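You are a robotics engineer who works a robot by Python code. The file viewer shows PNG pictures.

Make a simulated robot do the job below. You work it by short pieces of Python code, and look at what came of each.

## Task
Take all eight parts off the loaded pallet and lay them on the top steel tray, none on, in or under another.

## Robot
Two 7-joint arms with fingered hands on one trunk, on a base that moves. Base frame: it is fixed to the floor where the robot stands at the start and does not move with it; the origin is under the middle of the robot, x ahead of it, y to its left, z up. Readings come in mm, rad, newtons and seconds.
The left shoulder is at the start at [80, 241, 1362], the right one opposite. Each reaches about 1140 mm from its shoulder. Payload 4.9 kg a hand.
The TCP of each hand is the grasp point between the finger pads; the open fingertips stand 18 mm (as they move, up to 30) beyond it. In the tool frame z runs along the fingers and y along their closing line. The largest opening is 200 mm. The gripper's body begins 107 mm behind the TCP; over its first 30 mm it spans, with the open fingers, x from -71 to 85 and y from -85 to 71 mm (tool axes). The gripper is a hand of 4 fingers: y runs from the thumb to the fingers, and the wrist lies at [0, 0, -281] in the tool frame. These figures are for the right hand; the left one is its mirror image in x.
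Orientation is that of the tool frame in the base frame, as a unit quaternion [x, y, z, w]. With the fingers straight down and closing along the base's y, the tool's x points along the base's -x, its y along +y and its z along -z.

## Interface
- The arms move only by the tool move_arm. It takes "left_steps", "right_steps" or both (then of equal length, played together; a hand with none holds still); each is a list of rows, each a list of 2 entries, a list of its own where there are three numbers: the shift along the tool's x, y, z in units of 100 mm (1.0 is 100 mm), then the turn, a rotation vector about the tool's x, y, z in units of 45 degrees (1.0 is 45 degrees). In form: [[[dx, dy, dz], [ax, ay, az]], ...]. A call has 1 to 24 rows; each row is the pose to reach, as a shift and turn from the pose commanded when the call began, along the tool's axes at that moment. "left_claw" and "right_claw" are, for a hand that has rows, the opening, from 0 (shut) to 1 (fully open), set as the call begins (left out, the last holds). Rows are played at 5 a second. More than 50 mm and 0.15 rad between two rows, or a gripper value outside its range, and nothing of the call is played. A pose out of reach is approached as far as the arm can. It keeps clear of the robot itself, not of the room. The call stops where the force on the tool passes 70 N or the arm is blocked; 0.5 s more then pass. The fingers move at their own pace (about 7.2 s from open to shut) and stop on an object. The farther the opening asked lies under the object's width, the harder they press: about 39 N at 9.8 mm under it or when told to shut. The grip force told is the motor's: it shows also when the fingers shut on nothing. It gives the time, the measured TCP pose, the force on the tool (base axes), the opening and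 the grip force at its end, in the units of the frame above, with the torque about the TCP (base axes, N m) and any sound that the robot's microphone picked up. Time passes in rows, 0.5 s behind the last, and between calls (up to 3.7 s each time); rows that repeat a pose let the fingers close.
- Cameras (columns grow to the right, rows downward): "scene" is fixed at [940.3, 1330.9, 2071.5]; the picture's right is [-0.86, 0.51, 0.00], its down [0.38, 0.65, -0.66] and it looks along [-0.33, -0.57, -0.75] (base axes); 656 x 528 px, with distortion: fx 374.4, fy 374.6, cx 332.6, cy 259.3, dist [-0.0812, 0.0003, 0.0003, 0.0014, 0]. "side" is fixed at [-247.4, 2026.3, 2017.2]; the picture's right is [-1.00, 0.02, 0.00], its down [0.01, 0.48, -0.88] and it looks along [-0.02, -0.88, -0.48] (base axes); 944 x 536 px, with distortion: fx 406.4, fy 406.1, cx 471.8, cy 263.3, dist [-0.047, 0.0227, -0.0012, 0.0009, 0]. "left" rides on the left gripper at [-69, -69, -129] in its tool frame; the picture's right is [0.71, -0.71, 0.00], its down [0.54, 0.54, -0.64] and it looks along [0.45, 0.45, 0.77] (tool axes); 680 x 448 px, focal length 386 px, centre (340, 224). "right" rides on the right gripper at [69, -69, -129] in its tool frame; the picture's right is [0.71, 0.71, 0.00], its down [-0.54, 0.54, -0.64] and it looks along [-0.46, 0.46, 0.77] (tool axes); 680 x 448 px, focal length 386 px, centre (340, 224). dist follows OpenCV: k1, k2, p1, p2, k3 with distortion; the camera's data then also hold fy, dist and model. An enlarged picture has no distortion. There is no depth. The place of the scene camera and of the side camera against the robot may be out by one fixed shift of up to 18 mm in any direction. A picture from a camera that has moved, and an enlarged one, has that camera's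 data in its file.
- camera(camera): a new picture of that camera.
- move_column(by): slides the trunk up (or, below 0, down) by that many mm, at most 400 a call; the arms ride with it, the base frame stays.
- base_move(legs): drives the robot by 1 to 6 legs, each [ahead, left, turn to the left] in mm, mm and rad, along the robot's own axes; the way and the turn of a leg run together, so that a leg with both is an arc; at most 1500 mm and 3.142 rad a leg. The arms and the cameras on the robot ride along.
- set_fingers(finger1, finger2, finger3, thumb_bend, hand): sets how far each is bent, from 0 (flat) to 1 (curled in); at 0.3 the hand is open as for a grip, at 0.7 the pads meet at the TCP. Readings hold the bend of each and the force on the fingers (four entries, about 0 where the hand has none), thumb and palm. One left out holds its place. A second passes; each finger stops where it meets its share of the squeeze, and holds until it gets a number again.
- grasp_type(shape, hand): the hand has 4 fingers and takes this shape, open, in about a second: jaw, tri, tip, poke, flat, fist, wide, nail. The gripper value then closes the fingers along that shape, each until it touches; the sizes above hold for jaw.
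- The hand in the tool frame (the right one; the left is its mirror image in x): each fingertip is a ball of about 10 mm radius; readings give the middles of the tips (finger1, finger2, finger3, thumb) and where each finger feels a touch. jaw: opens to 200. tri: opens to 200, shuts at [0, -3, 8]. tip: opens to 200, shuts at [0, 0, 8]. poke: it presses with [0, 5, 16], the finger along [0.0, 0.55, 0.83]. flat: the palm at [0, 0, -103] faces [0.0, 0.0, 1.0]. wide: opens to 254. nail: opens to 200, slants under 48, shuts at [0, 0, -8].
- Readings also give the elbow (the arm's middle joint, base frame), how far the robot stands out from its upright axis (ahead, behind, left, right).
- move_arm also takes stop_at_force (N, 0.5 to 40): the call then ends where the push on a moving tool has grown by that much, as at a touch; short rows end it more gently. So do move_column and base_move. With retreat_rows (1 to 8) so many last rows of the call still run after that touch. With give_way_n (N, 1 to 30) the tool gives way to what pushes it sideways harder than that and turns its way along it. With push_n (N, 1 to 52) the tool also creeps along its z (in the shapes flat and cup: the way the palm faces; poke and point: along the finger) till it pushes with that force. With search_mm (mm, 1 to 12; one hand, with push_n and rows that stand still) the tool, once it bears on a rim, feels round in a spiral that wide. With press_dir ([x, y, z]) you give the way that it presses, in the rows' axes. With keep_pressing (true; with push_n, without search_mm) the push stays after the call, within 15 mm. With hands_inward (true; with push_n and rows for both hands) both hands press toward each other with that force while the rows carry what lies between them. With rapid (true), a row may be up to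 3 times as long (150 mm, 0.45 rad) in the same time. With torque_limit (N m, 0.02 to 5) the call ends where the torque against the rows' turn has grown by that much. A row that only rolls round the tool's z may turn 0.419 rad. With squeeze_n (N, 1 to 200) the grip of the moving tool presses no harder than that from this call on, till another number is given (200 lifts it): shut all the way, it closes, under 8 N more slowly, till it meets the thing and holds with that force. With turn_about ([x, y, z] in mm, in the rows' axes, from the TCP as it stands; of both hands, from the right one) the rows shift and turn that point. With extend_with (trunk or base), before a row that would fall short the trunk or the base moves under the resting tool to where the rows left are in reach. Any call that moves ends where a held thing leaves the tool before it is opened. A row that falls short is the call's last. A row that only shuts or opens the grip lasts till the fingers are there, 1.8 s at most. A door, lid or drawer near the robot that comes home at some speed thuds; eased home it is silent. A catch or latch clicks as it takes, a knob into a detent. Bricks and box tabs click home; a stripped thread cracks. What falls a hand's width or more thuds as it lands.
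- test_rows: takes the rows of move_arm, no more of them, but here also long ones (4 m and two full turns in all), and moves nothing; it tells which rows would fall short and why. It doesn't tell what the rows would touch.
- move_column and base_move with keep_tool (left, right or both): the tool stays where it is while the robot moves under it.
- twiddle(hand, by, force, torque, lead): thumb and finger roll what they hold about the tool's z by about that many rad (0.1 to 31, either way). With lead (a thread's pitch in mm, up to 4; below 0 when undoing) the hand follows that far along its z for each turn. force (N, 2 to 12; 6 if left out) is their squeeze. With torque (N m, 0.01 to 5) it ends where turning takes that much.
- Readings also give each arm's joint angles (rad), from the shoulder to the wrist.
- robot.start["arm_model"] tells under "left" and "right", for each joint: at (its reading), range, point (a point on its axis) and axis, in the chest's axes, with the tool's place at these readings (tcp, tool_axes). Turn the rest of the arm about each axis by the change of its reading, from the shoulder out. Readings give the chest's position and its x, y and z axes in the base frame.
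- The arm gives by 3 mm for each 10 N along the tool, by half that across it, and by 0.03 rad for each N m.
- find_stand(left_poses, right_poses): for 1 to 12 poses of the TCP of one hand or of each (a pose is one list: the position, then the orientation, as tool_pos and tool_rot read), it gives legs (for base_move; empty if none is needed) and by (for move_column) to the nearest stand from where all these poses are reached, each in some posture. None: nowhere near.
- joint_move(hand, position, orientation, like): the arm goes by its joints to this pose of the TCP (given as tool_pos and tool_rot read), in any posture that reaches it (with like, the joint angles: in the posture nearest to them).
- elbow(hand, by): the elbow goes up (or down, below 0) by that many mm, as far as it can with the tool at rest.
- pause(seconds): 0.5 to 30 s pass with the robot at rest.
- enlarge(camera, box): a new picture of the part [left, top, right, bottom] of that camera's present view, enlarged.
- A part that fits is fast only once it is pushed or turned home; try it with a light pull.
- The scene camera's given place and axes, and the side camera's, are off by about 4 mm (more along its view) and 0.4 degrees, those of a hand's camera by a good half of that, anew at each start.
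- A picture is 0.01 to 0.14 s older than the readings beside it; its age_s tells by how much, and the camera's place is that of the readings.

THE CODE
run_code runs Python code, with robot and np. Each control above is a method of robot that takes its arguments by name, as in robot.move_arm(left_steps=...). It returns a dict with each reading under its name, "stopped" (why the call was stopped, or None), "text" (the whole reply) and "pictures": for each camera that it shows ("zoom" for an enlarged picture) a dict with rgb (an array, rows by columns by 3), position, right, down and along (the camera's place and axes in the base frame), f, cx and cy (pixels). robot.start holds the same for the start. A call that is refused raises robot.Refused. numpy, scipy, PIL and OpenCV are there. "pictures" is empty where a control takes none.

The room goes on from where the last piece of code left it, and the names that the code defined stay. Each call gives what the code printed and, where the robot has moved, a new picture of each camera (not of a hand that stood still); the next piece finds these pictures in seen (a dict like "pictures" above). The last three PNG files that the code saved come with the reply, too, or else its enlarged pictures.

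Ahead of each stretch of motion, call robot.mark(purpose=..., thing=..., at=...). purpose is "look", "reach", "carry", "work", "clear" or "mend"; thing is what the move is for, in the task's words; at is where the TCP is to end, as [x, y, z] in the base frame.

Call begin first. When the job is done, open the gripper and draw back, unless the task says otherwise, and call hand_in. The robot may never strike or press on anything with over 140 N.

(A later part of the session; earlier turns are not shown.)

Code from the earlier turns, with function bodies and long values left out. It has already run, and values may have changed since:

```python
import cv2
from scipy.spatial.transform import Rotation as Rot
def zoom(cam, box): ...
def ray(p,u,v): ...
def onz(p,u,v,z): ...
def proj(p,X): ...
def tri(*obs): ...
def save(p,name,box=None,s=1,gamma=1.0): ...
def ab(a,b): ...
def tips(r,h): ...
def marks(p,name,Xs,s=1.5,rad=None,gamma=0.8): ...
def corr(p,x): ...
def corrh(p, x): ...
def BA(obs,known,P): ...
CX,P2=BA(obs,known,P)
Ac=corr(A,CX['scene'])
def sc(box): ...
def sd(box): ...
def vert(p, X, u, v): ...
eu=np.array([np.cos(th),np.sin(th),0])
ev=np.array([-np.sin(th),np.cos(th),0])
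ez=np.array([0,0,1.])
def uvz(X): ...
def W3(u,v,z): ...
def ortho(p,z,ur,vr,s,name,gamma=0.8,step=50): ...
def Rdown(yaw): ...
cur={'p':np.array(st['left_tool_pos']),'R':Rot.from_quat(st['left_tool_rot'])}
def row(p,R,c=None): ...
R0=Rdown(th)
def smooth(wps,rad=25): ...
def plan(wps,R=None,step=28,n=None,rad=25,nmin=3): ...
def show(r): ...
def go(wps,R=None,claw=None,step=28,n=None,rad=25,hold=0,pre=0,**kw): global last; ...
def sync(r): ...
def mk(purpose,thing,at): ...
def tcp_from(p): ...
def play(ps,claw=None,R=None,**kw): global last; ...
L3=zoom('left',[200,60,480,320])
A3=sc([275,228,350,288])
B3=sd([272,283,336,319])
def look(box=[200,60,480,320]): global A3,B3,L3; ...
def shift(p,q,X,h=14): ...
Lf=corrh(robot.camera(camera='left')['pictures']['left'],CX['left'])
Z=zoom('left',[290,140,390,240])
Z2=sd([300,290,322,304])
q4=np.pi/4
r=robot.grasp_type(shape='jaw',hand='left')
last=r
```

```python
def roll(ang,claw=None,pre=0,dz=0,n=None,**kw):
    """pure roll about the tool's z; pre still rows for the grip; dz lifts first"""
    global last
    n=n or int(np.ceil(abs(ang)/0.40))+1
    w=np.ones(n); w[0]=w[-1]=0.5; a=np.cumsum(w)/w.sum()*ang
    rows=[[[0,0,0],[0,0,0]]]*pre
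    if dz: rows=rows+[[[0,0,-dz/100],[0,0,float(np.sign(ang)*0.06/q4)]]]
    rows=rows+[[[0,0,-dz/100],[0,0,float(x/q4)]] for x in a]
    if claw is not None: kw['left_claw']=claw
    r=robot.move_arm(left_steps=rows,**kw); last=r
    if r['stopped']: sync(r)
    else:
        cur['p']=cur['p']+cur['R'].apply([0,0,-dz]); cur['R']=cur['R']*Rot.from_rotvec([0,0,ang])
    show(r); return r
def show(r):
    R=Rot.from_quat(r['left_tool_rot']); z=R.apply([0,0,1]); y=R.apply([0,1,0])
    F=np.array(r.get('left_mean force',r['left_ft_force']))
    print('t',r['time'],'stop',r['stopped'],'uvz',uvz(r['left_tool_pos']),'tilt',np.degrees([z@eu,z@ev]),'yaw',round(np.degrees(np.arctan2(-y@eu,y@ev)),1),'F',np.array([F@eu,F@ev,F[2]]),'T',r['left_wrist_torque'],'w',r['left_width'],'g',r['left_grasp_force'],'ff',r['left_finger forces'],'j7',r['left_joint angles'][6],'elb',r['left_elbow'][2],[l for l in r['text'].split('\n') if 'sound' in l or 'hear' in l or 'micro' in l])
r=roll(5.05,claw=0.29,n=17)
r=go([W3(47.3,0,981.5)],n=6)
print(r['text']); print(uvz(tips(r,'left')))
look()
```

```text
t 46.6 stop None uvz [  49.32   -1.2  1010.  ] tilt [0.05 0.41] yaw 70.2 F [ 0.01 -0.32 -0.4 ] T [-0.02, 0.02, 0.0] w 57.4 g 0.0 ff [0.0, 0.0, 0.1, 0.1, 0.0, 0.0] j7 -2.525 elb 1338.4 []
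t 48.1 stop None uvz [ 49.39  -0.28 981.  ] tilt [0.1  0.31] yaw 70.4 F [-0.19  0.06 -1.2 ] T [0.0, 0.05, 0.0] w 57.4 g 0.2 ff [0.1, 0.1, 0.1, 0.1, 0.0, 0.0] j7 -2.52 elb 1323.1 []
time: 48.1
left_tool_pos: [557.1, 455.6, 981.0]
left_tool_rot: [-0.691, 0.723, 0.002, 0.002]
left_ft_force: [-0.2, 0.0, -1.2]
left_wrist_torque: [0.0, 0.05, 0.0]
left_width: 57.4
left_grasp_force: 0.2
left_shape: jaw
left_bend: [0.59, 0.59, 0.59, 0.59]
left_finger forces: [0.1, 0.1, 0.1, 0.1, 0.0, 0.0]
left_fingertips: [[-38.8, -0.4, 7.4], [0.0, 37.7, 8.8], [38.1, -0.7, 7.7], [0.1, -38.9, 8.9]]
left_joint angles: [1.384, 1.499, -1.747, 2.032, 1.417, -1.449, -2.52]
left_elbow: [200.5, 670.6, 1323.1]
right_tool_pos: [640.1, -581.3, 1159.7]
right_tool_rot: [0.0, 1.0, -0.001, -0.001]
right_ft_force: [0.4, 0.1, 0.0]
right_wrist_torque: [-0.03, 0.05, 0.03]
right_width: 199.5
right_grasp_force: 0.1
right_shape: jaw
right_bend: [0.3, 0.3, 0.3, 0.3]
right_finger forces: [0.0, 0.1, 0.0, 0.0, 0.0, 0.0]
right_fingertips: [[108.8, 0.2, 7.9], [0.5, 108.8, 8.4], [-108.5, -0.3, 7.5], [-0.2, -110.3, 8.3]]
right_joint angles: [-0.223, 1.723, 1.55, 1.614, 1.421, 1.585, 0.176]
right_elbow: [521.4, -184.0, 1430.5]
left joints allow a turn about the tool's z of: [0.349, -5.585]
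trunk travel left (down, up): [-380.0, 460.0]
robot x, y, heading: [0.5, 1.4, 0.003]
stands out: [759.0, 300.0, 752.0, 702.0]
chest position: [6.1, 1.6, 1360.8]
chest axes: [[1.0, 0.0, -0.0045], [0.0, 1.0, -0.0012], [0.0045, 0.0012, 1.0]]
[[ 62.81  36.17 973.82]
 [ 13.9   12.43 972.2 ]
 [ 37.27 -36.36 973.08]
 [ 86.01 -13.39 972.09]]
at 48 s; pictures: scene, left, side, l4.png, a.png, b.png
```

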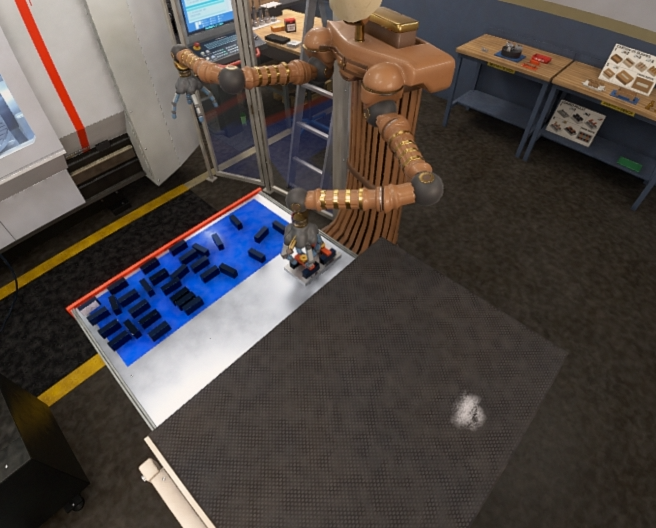

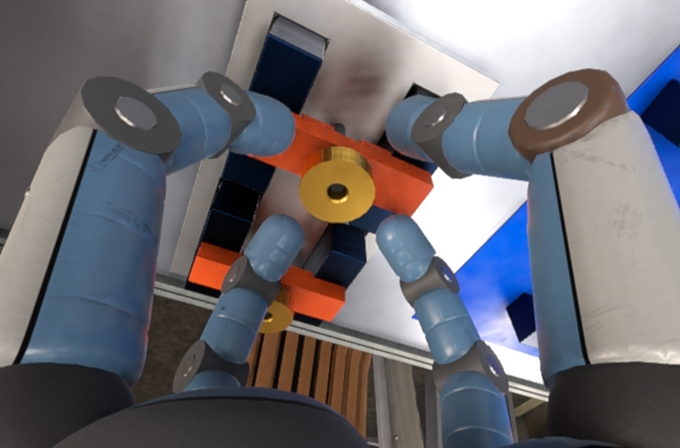

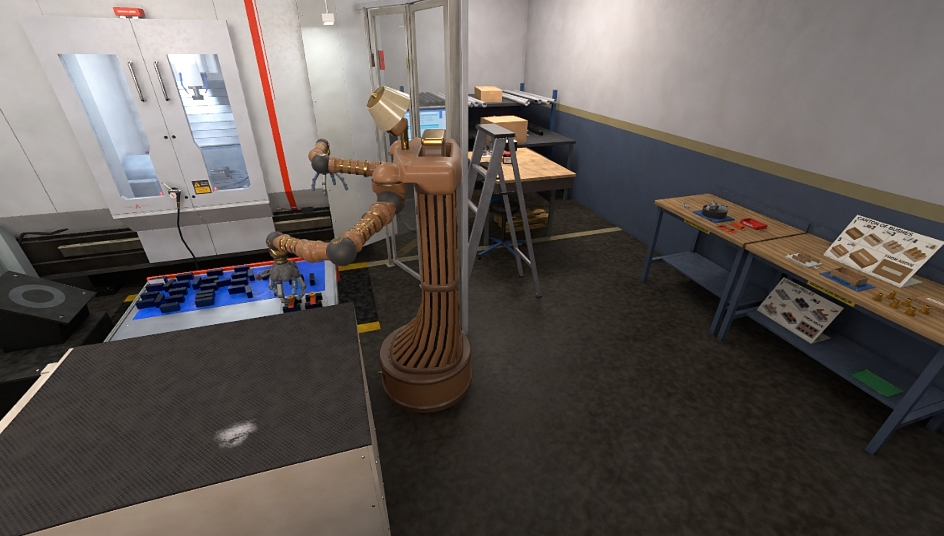

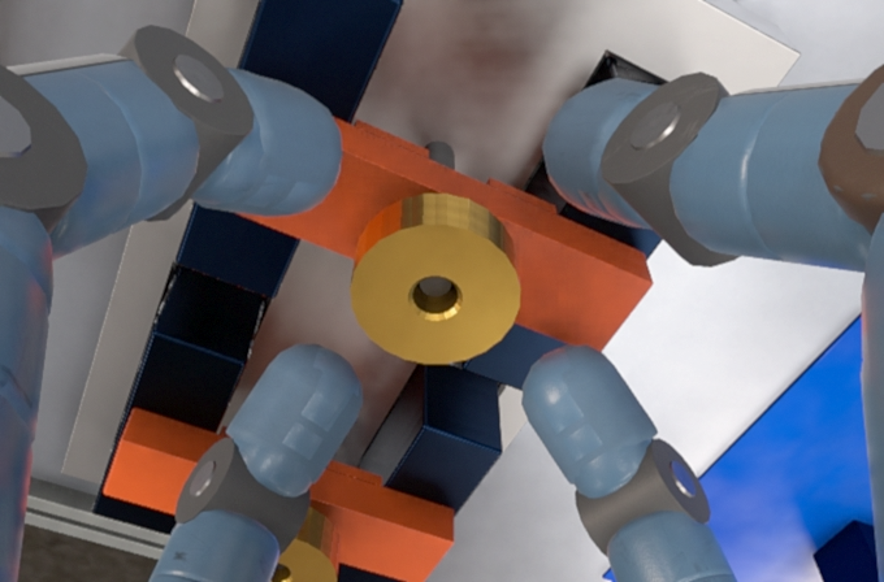

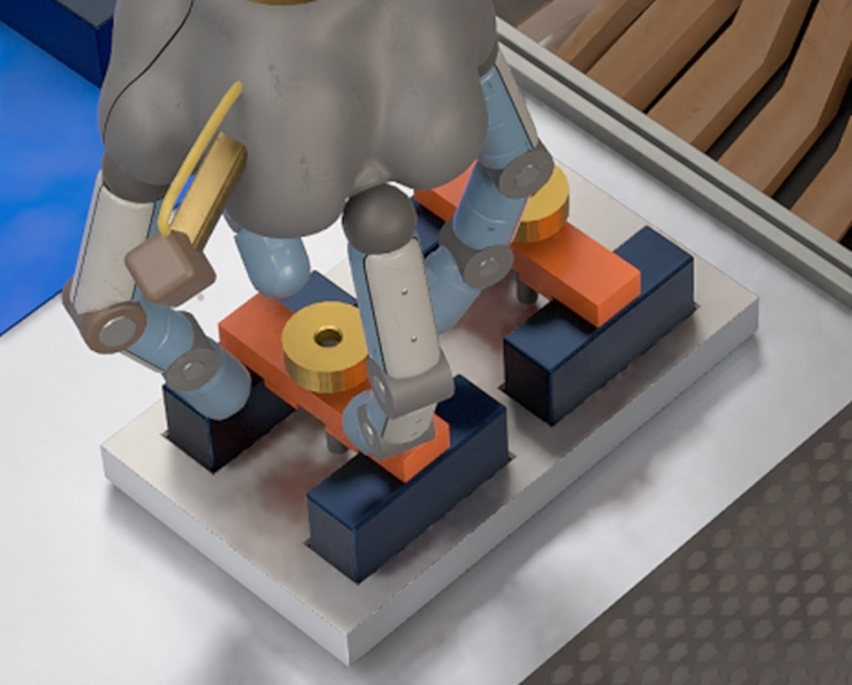

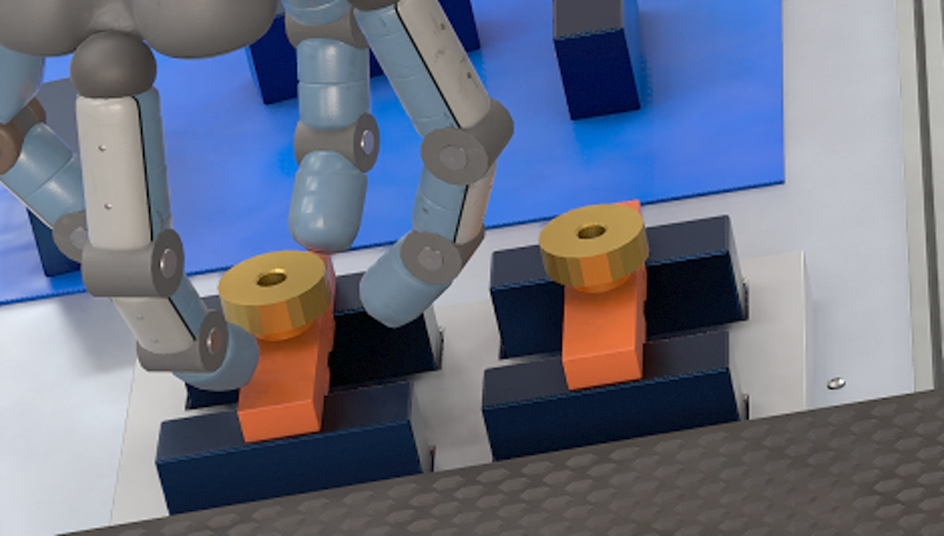

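```python
mk('work','unscrew the far nut',W3(48,0,995))
cur['p']=W3(49.0,0,981.0)
r=play([W3(48,0,981.3),W3(47.6,0,981.5),W3(47.6,0,981.5),W3(47.6,0,981.5)],claw=0.0,squeeze_n=10)
print(r['left_fingertips'],r.get('left_touch'))
if r['left_width']>28 and np.linalg.norm(r['left_ft_force'])<9:
    r=roll(-5.0,dz=1.2)
    print(r['left_fingertips'],r.get('left_touch'))
look()
print(shift(Ac,A3,P2['nutF'],h=16),shift(Ac,A3,P2['pal -x+y']))
```

```text
t 50.6 stop None uvz [ 46.7   -0.19 980.6 ] tilt [0.15 0.46] yaw 70.4 F [0.99 0.23 0.14] T [0.01, -0.04, -0.04] w 28.6 g 6.6 ff [6.7, 5.4, 5.6, 0.0, 6.5, 0.0] j7 -2.519 elb 1320.9 []
[[-24.5, -0.2, 8.2], [0.4, 22.8, 8.2], [22.2, -0.1, 8.3], [0.6, -23.8, 8.7]] [[-17.0, 1.1, 7.9], [1.7, 15.0, 7.8], [15.4, -1.3, 8.9], [-1.4, -16.0, 8.4]]
t 54.1 stop None uvz [ 46.81   0.51 980.5 ] tilt [0.04 0.23] yaw -2.8 F [-2.01  3.34 -1.  ] T [0.03, 0.0, -0.06] w 27.5 g 10.0 ff [9.6, 9.2, 8.3, 0.0, 7.7, 0.0] j7 2.375 elb 1170.8 []
[[-24.5, -0.2, 8.2], [-1.8, 23.5, 8.5], [21.9, 1.8, 8.5], [-0.5, -22.5, 7.8]] [[-16.9, 0.6, 8.2], [-0.1, 16.4, 7.2], [14.3, -0.6, 8.1], [-1.1, -15.9, 6.5]]
(array([-0.25, -3.25]), 2.17, 0.98) (array([0., 0.]), 0.0, 1.0)
at 54 s; pictures: scene, left, side, l4.png, a.png, b.png
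```

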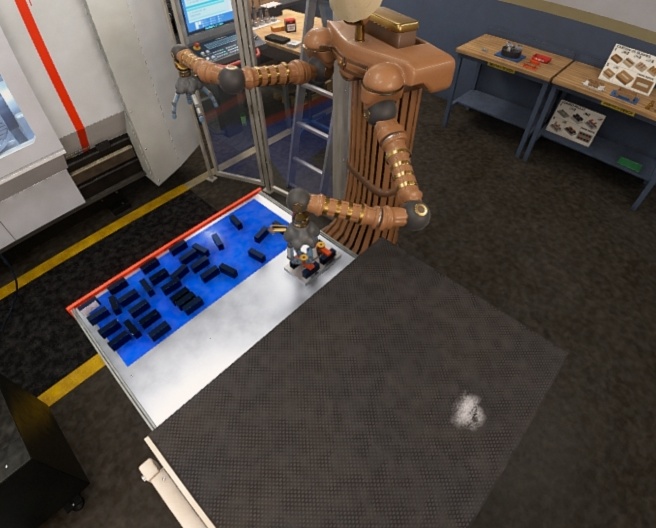

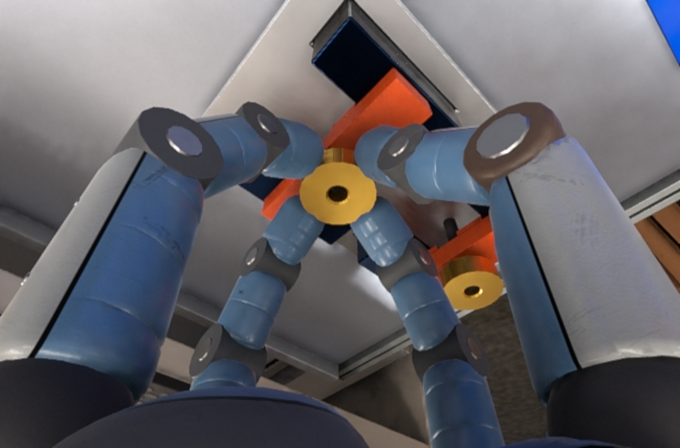

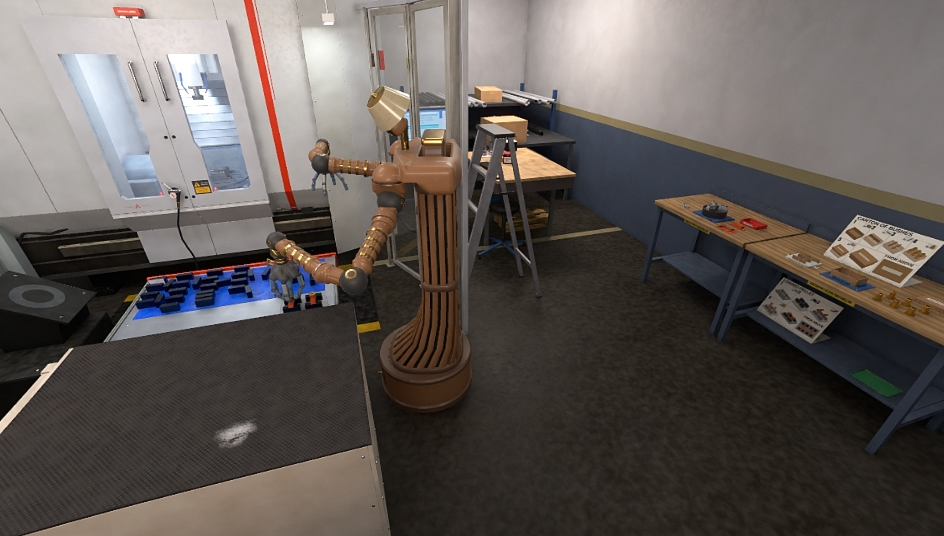

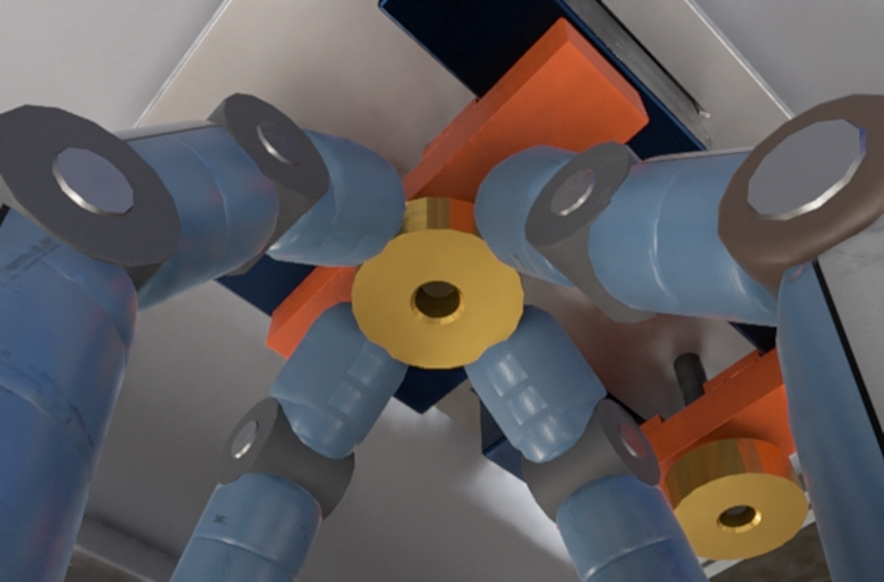

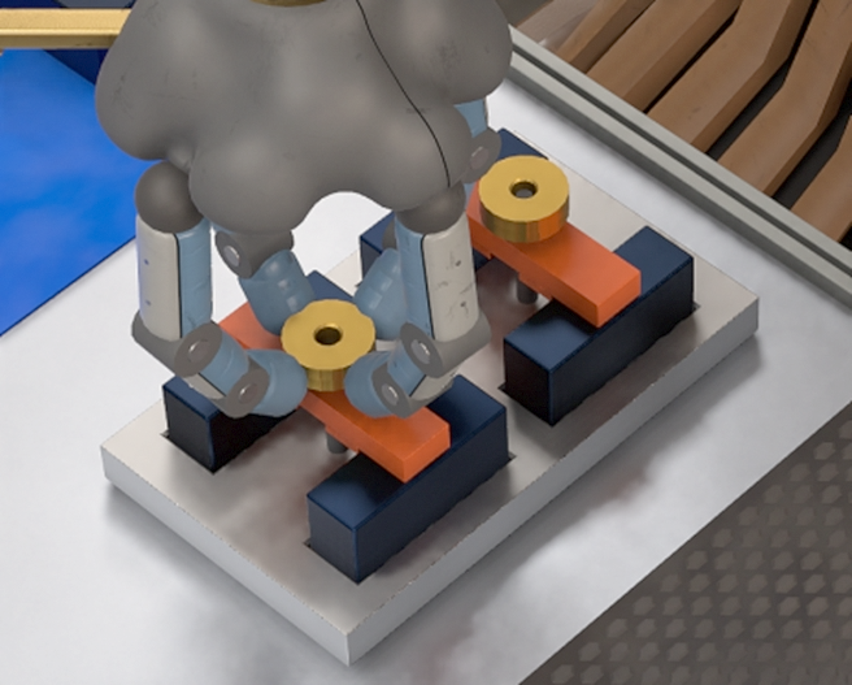

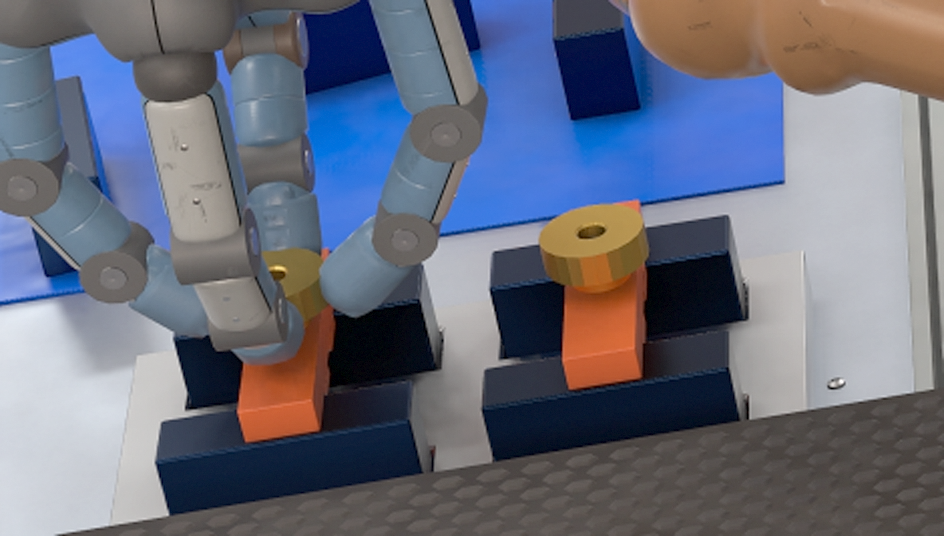

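```python
def nutrise(key):
    global A3
    A3=sc([275,228,350,288]); s=shift(Ac,A3,P2[key],h=16); p=shift(Ac,A3,W3(104,62,920))
    print('   rise',s,'pallet',p); return s[1],s[2],np.linalg.norm(p[0])
def cycle(key,down,up):
    r=roll(5.0,claw=0.23,pre=1,dz=-down)
    if r['stopped']: return None
    r=roll(-5.0,claw=0.0,pre=1,dz=up,squeeze_n=10)
    if r['stopped']: return None
    print('   touch',r.get('left_touch'))
    return nutrise(key)
print(cycle('nutF',0,3.0))
look()
```

```text
t 58.5 stop None uvz [ 46.38   0.12 982.9 ] tilt [0.1  0.31] yaw 70.4 F [0.44 0.07 0.  ] T [0.02, 0.0, 0.01] w 46.5 g 0.0 ff [0.0, 0.0, 0.0, 0.0, 0.1, 0.0] j7 -2.512 elb 1349.2 []
t 63.2 stop None uvz [ 46.1    1.25 984.  ] tilt [-0.09  0.13] yaw -2.8 F [ 0.32  1.05 -4.9 ] T [0.02, 0.01, -0.08] w 28.1 g 10.1 ff [8.2, 9.3, 8.3, 0.0, 6.8, 0.0] j7 2.414 elb 1218.0 []
   touch [[-17.4, 0.6, 8.7], [-0.8, 16.2, 8.1], [14.7, 3.2, 7.0], [1.8, -15.0, 6.9]]
   rise (array([-0.5 , -4.75]), 3.19, 0.98) pallet (array([-0.12,  0.  ]), 0.01, 0.99)
(3.19, 0.98, np.float64(0.125))
at 63 s; pictures: scene, side, l4.png, a.png, b.png
```

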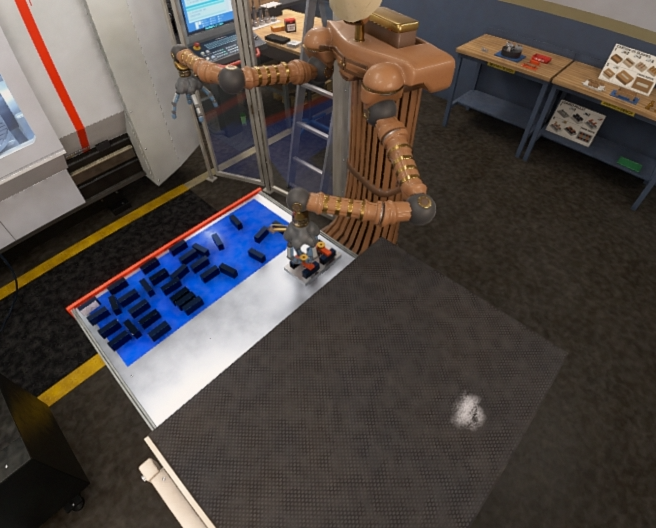

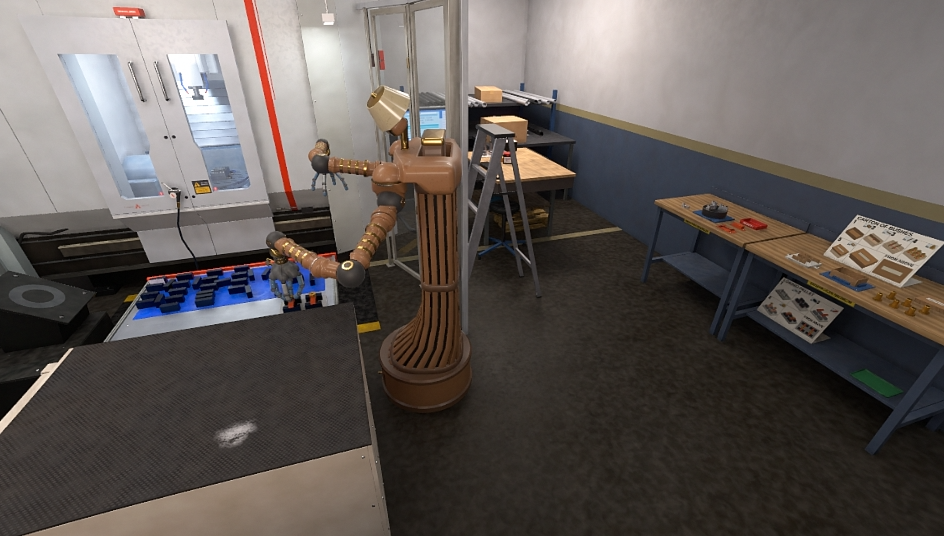

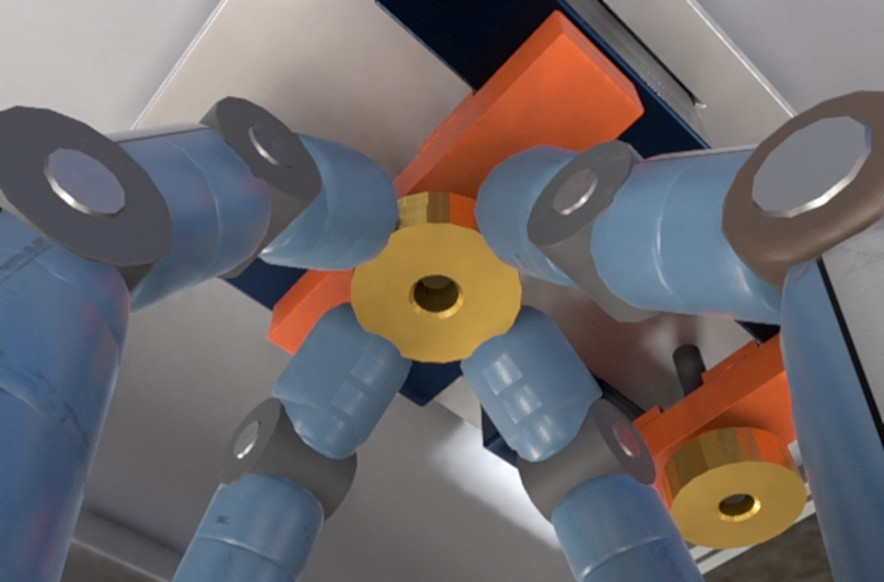

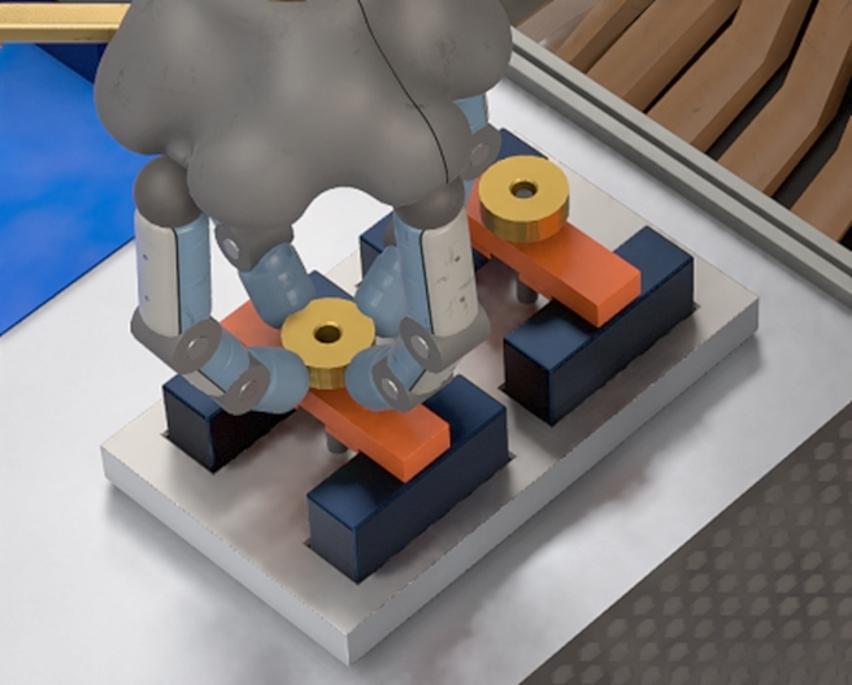

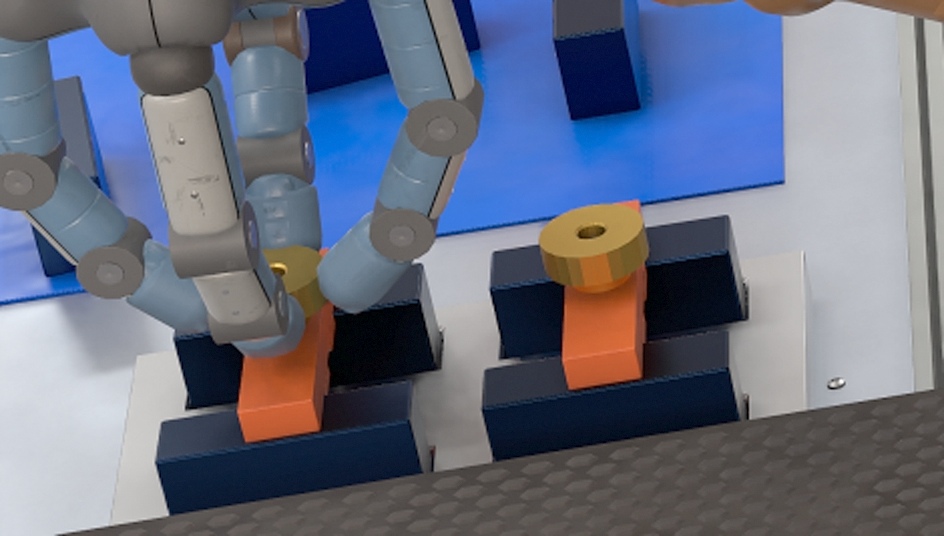

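```python
def unscrew(key,prev,N):
    for i in range(N):
        c=cycle(key,2.0,3.0)
        if c is None: print('stopped'); return prev
        d=c[0]-prev; prev=c[0]
        Fz=last['left_ft_force'][2]
        if Fz>-2.0 or d>1.7 or d<0.4 or c[1]<0.85 or c[2]>1.5 or np.linalg.norm(last['left_ft_force'])>12: print('check',Fz,d,c); break
    return prev
rise=unscrew('nutF',3.19,8)
look()
```

```text
t 68.7 stop None uvz [ 46.17   0.81 983.7 ] tilt [0.05 0.15] yaw 70.4 F [ 0.01 -0.32  1.2 ] T [0.0, 0.0, 0.01] w 45.0 g 0.1 ff [0.0, 0.1, 0.0, 0.0, 0.1, 0.1] j7 -2.519 elb 1348.9 []
t 73.5 stop None uvz [ 46.45   1.04 984.4 ] tilt [0.06 0.34] yaw -2.3 F [ 0.22  4.12 -5.2 ] T [0.12, 0.02, -0.03] w 26.1 g 9.9 ff [9.3, 11.3, 8.4, 0.1, 8.2, 0.0] j7 2.429 elb 1222.5 []
   touch [[-16.6, 0.5, 9.5], [0.1, 15.1, 9.2], [13.7, -0.1, 8.5], [-0.9, -15.7, 8.7]]
   rise (array([-0.62, -6.25]), 4.19, 0.97) pallet (array([-0.12, -0.12]), 0.1, 0.99)
t 79.1 stop None uvz [ 46.16   1.13 984.8 ] tilt [0.36 0.05] yaw 70.4 F [-0.01  0.32  0.5 ] T [-0.02, 0.0, 0.02] w 44.9 g 0.0 ff [0.0, 0.0, 0.0, 0.0, 0.0, 0.1] j7 -2.515 elb 1349.3 []
t 83.7 stop None uvz [ 47.07   0.33 988.5 ] tilt [-0.09  0.13] yaw -2.7 F [2.04 0.84 0.6 ] T [0.05, 0.03, -0.03] w 26.7 g 10.1 ff [10.9, 9.1, 9.4, 0.0, 10.0, 0.0] j7 2.416 elb 1216.4 []
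   touch [[-16.0, -1.3, 9.5], [-1.4, 15.8, 7.6], [15.5, 1.4, 7.6], [0.6, -16.0, 8.2]]
   rise (array([ -1.  , -12.38]), 8.28, 0.98) pallet (array([-0.12, -0.12]), 0.1, 0.99)
check 0.6 4.089999999999999 (8.28, 0.98, np.float64(0.1767766952966369))
at 84 s; pictures: scene, left, side, l4.png, a.png, b.png
```

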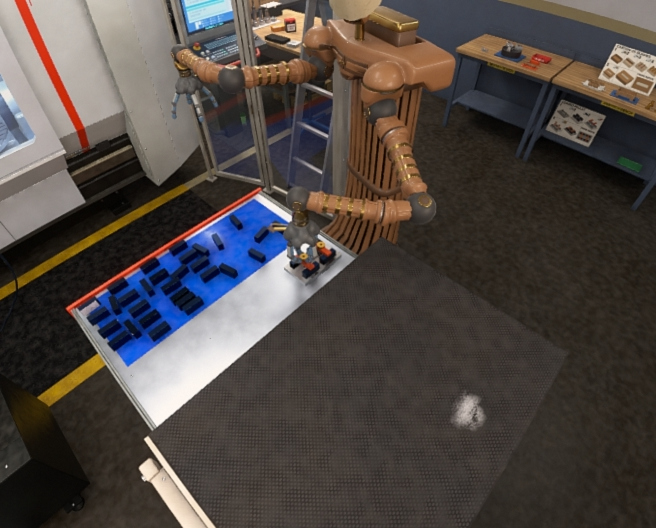

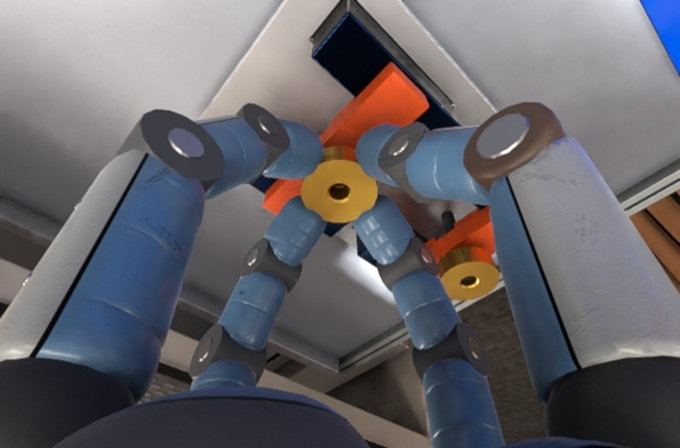

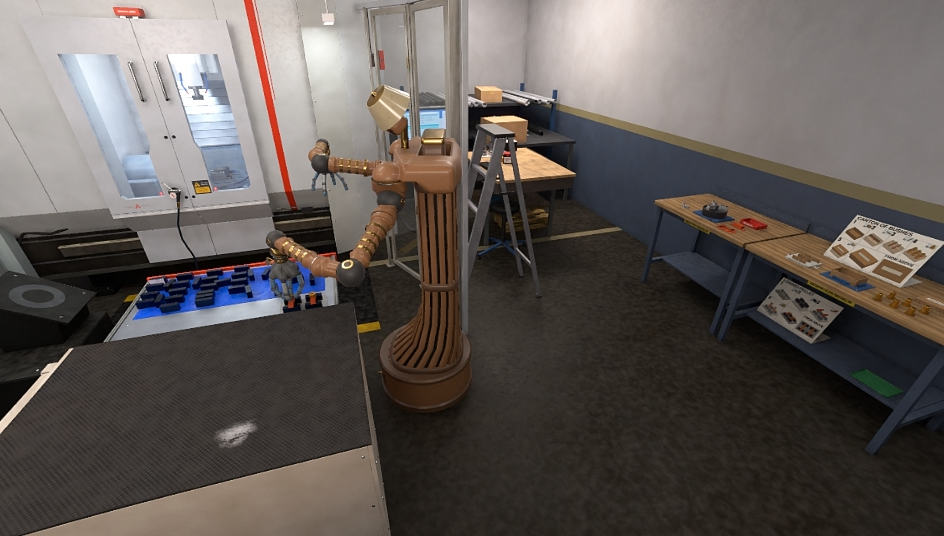

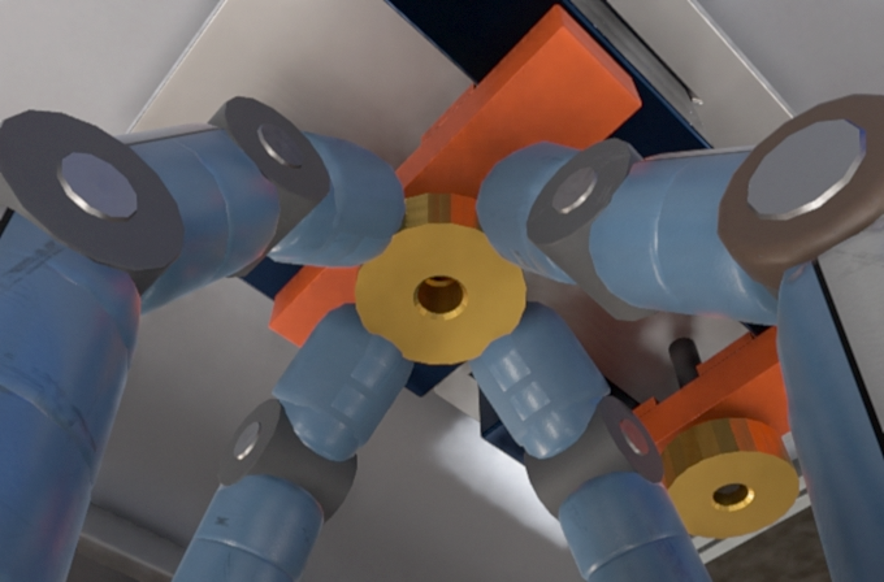

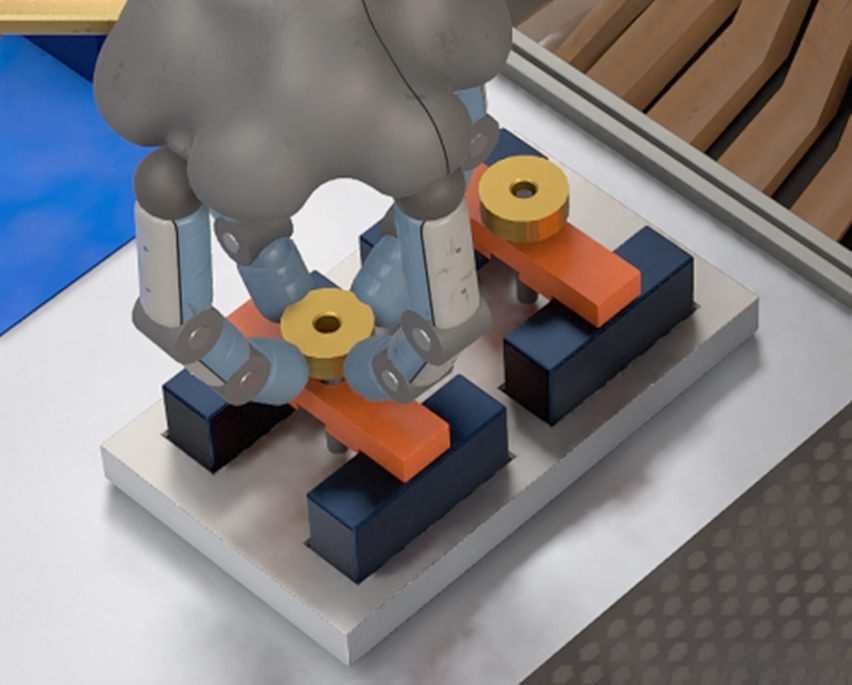

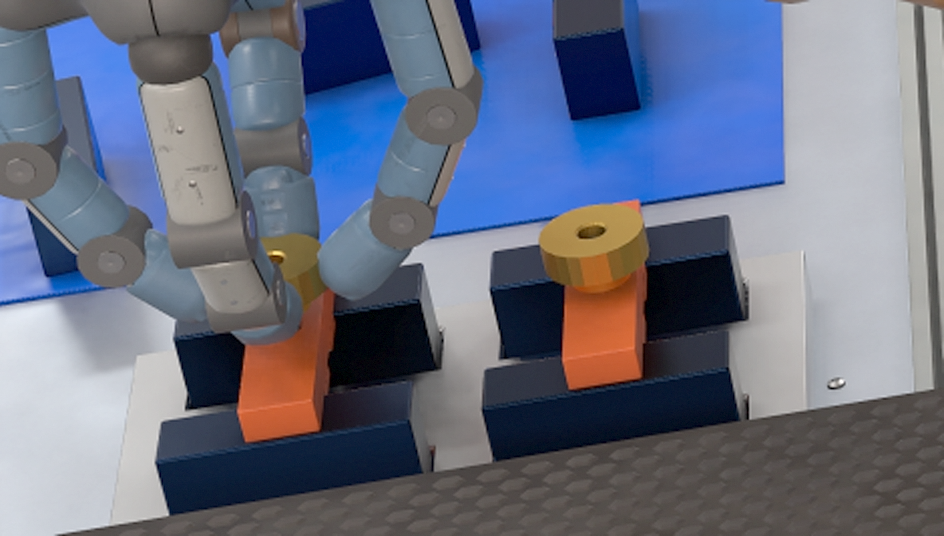

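```python
def rows_for(wps,ang=0,n=None,step=42,rad=30):
    pl=smooth([cur['p']]+list(wps),rad); s=np.r_[0,np.cumsum(np.linalg.norm(np.diff(pl,axis=0),axis=1))]
    n=n or int(min(24,max(3,np.ceil(s[-1]*1.75/step),np.ceil(abs(ang)/0.145))))
    t=np.arange(1,n+1)/n; e=np.clip(0.4*(3*t**2-2*t**3)+0.6*(10*t**3-15*t**4+6*t**5),0,1)
    ps=np.array([np.interp(e*s[-1],s,pl[:,k]) for k in range(3)]).T
    return ps,t*ang
def send(ps,an,claw=None,test=False,**kw):
    global last
    rows=[[list(map(float,cur['R'].inv().apply(p-cur['p'])/100)),[0,0,float(a/q4)]] for p,a in zip(ps,an)]
    if test: print(robot.test_rows(left_steps=rows)['text']); return
    if claw is not None: kw['left_claw']=claw
    r=robot.move_arm(left_steps=rows,**kw); last=r
    if r['stopped']:
        cur['p']=np.array(r['left_tool_pos'])
        if np.any(an): cur['R']=Rot.from_quat(r['left_tool_rot'])
    else: cur['p']=np.array(ps[-1]); cur['R']=cur['R']*Rot.from_rotvec([0,0,an[-1]])
    show(r); return r
def fly(wps,ang=0,claw=None,n=None,step=42,rad=30,**kw):
    ps,an=rows_for(wps,ang,n,step,rad); return send(ps,an,claw,**kw)
def down(d,force=3,stepmm=3,**kw):
    n=int(np.ceil(d/stepmm)); p=cur['p'].copy()
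    return send([p-ez*d*(i+1)/n for i in range(n)],np.zeros(n),stop_at_force=force,**kw)
mk('carry','far nut to the top steel tray',W3(315,-90,921))
u0,v0,_=uvz(cur['p'])
r=fly([W3(u0,v0,1022),W3(315,-90,1000),W3(315,-90,931)],ang=2.3,n=17)
r=down(14)
print(r['text'])
def look2(box=[200,60,480,320]):
    global L3,T3,U3
    L3=corrh(zoom('left',box),CX['left']); save(L3,'l4.png',s=1.3,gamma=.8)
    T3=sc([205,230,355,350]);U3=sd([190,265,340,335]); save(T3,'a.png',s=1.6,gamma=.8);save(U3,'b.png',gamma=.8)
look2()
```

```text
t 87.5 stop None uvz [313.89 -91.44 931.4 ] tilt [0.28 0.31] yaw -134.9 F [ 0.27 -0.5  -0.6 ] T [0.01, -0.06, -0.02] w 25.3 g 9.8 ff [9.7, 8.1, 9.8, 0.0, 9.7, 0.0] j7 -0.215 elb 1268.0 []
t 89.1 stop stopped in row 5 (left hand): the force on the tool changed by as much as was asked; the commanded pose now lies on the row's line, as far along as the tool got uvz [313.69 -91.07 921.9 ] tilt [0.17 0.28] yaw -134.8 F [-0.24  0.6  -1.  ] T [0.01, 0.0, 0.01] w 25.2 g 9.8 ff [9.6, 8.4, 10.1, 0.1, 10.0, 0.1] j7 -0.215 elb 1265.2 []
time: 89.1
left_tool_pos: [836.4, 446.2, 921.9]
left_tool_rot: [0.856, 0.517, 0.002, -0.002]
left_ft_force: [-0.4, 0.5, -1.0]
left_wrist_torque: [0.01, 0.0, 0.01]
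left_width: 25.2
left_grasp_force: 9.8
left_shape: jaw
left_bend: [0.65, 0.65, 0.65, 0.65]
left_finger forces: [9.6, 8.4, 10.1, 0.1, 10.0, 0.1]
left_fingertips: [[-22.7, 0.2, 8.4], [-0.3, 22.0, 8.3], [21.2, -0.5, 7.7], [1.1, -23.8, 8.2]]
left_touch: [[-16.0, -0.7, 7.2], [-1.3, 15.1, 8.1], [14.4, 1.3, 8.4], [1.0, -15.4, 7.8]]
left_joint angles: [0.763, 1.347, -1.578, 1.016, 1.374, -1.443, -0.215]
left_elbow: [424.7, 511.2, 1265.2]
right_tool_pos: [640.1, -581.6, 1159.3]
right_tool_rot: [0.0, 1.0, -0.001, -0.001]
right_ft_force: [0.2, -0.4, 0.5]
right_wrist_torque: [-0.04, -0.01, -0.01]
right_width: 199.5
right_grasp_force: 0.1
right_shape: jaw
right_bend: [0.3, 0.3, 0.3, 0.3]
right_finger forces: [0.1, 0.1, 0.0, 0.0, 0.0, 0.1]
right_fingertips: [[108.8, 0.2, 7.9], [0.5, 108.8, 8.4], [-108.5, -0.3, 7.5], [-0.2, -110.3, 8.3]]
right_joint angles: [-0.225, 1.717, 1.552, 1.62, 1.426, 1.581, 0.173]
right_elbow: [522.6, -183.9, 1430.3]
left joints allow a turn about the tool's z of: [2.618, -3.316]
trunk travel left (down, up): [-384.0, 456.0]
robot x, y, heading: [0.5, 1.4, 0.003]
stands out: [909.0, 300.0, 592.0, 703.0]
chest position: [7.4, -0.5, 1365.5]
chest axes: [[1.0, 0.0, -0.0058], [0.0, 1.0, -0.0007], [0.0058, 0.0007, 1.0]]
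stopped in row 5 (left hand): the force on the tool changed by as much as was asked; the commanded pose now lies on the row's line, as far along as the tool got
at 89 s; pictures: scene, left, side, l4.png, a.png, b.png
```

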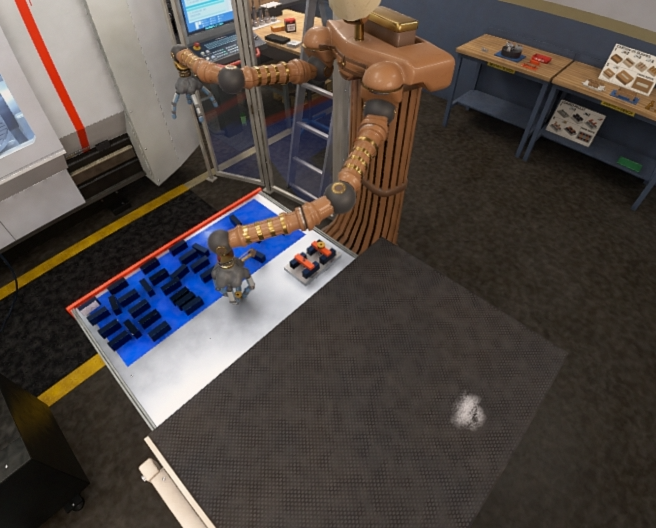

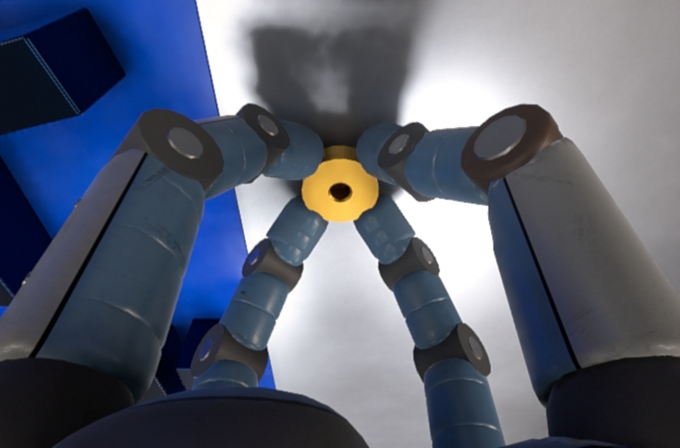

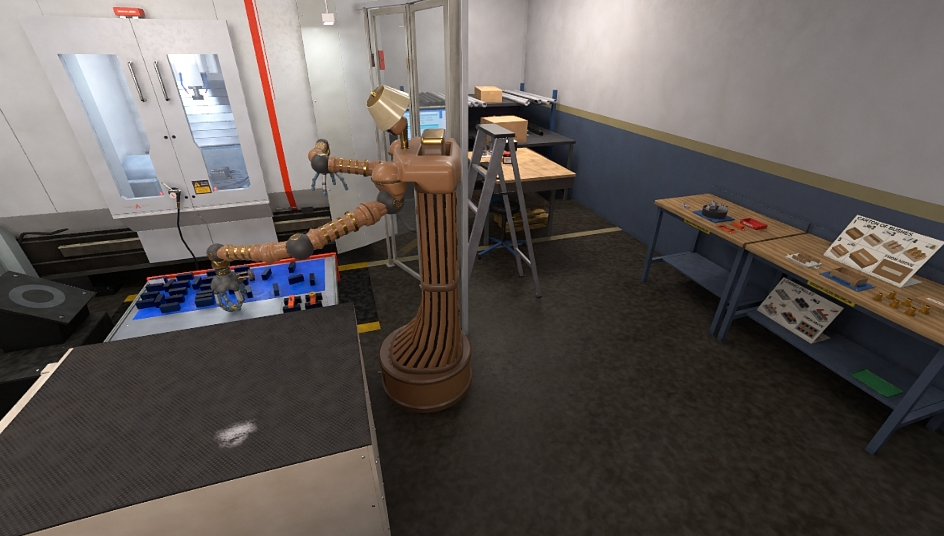

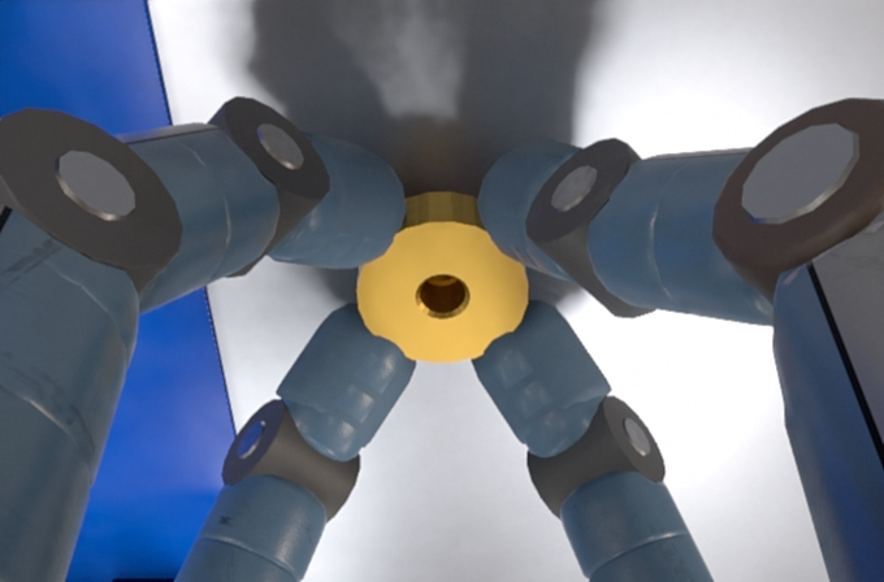

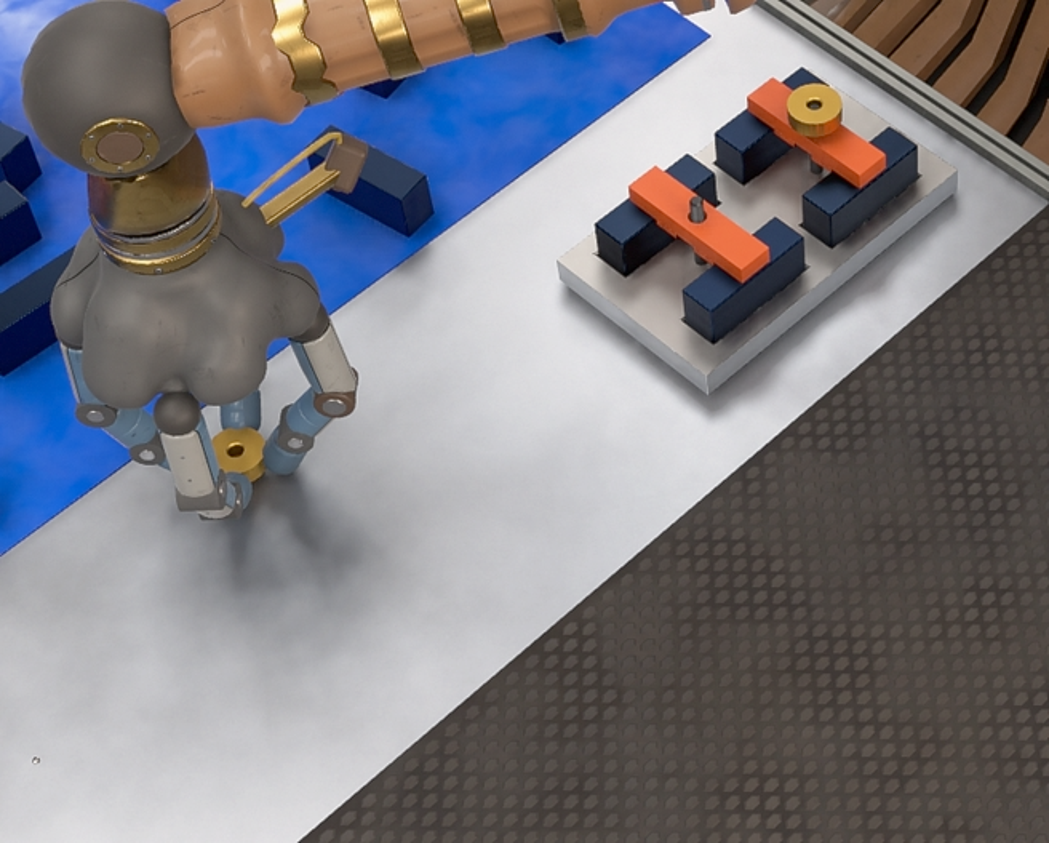

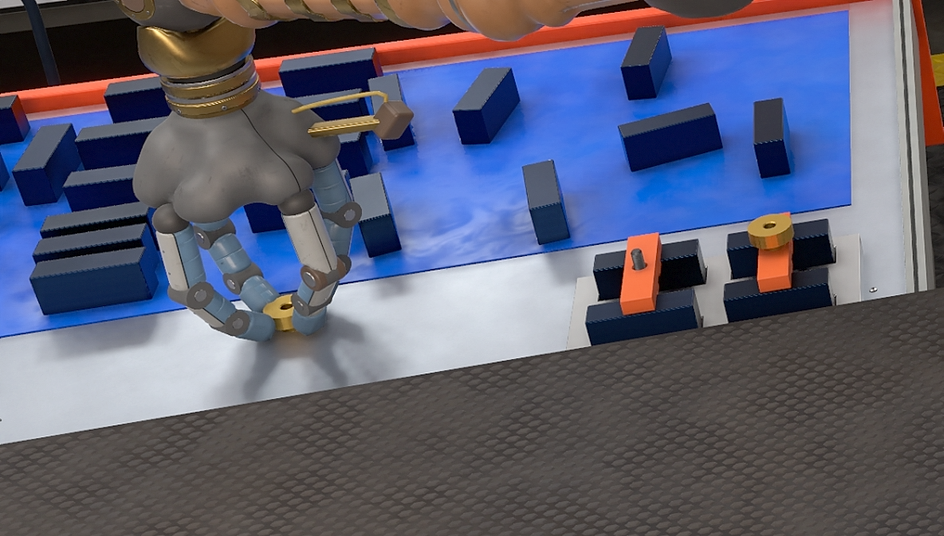

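```python
mk('clear','far nut',W3(314,-91,960))
p=cur['p'].copy(); u0,v0,_=uvz(p)
r=send([p],[0],claw=0.29)
mk('reach','near nut on the loaded pallet',W3(-48,0,980.5))
r=fly([W3(u0,v0,1020),W3(-48,0,1035),W3(-48,0,1003)],ang=2.65,n=19,rad=45)
print(r['left_joint angles'],r.get("left joints allow a turn about the tool's z of"))
L3=corrh(zoom('left',[200,60,480,320]),CX['left']); marks(L3,'l4.png',[P2['nutN'],P2['strapN_+y_+x'],P2['strapN_-y_-x']],s=1.3)
Z=sc([220,285,255,313]); save(Z,'z.png',gamma=.8); Z2=sd([222,304,252,321]); save(Z2,'z2.png',gamma=.8)
```

```text
t 90.4 stop None uvz [315.64 -90.51 921.  ] tilt [0.28 0.31] yaw -134.8 F [-0.27 -0.05 -0.01] T [-0.02, -0.02, 0.03] w 57.8 g 0.1 ff [0.0, 0.1, 0.0, 0.1, 0.1, 0.0] j7 -0.218 elb 1265.7 []
t 94.7 stop None uvz [ -47.88    1.06 1000.9 ] tilt [0. 0.] yaw 73.5 F [0.25 0.13 0.  ] T [0.0, 0.05, -0.03] w 57.9 g 0.0 ff [0.0, 0.0, 0.0, 0.0, 0.0, 0.0] j7 -2.358 elb 1325.6 []
[1.536, 1.497, -1.744, 2.295, 1.396, -1.491, -2.358] [0.524, -5.411]
at 95 s; pictures: scene, left, side, l4.png, z.png, z2.png
```

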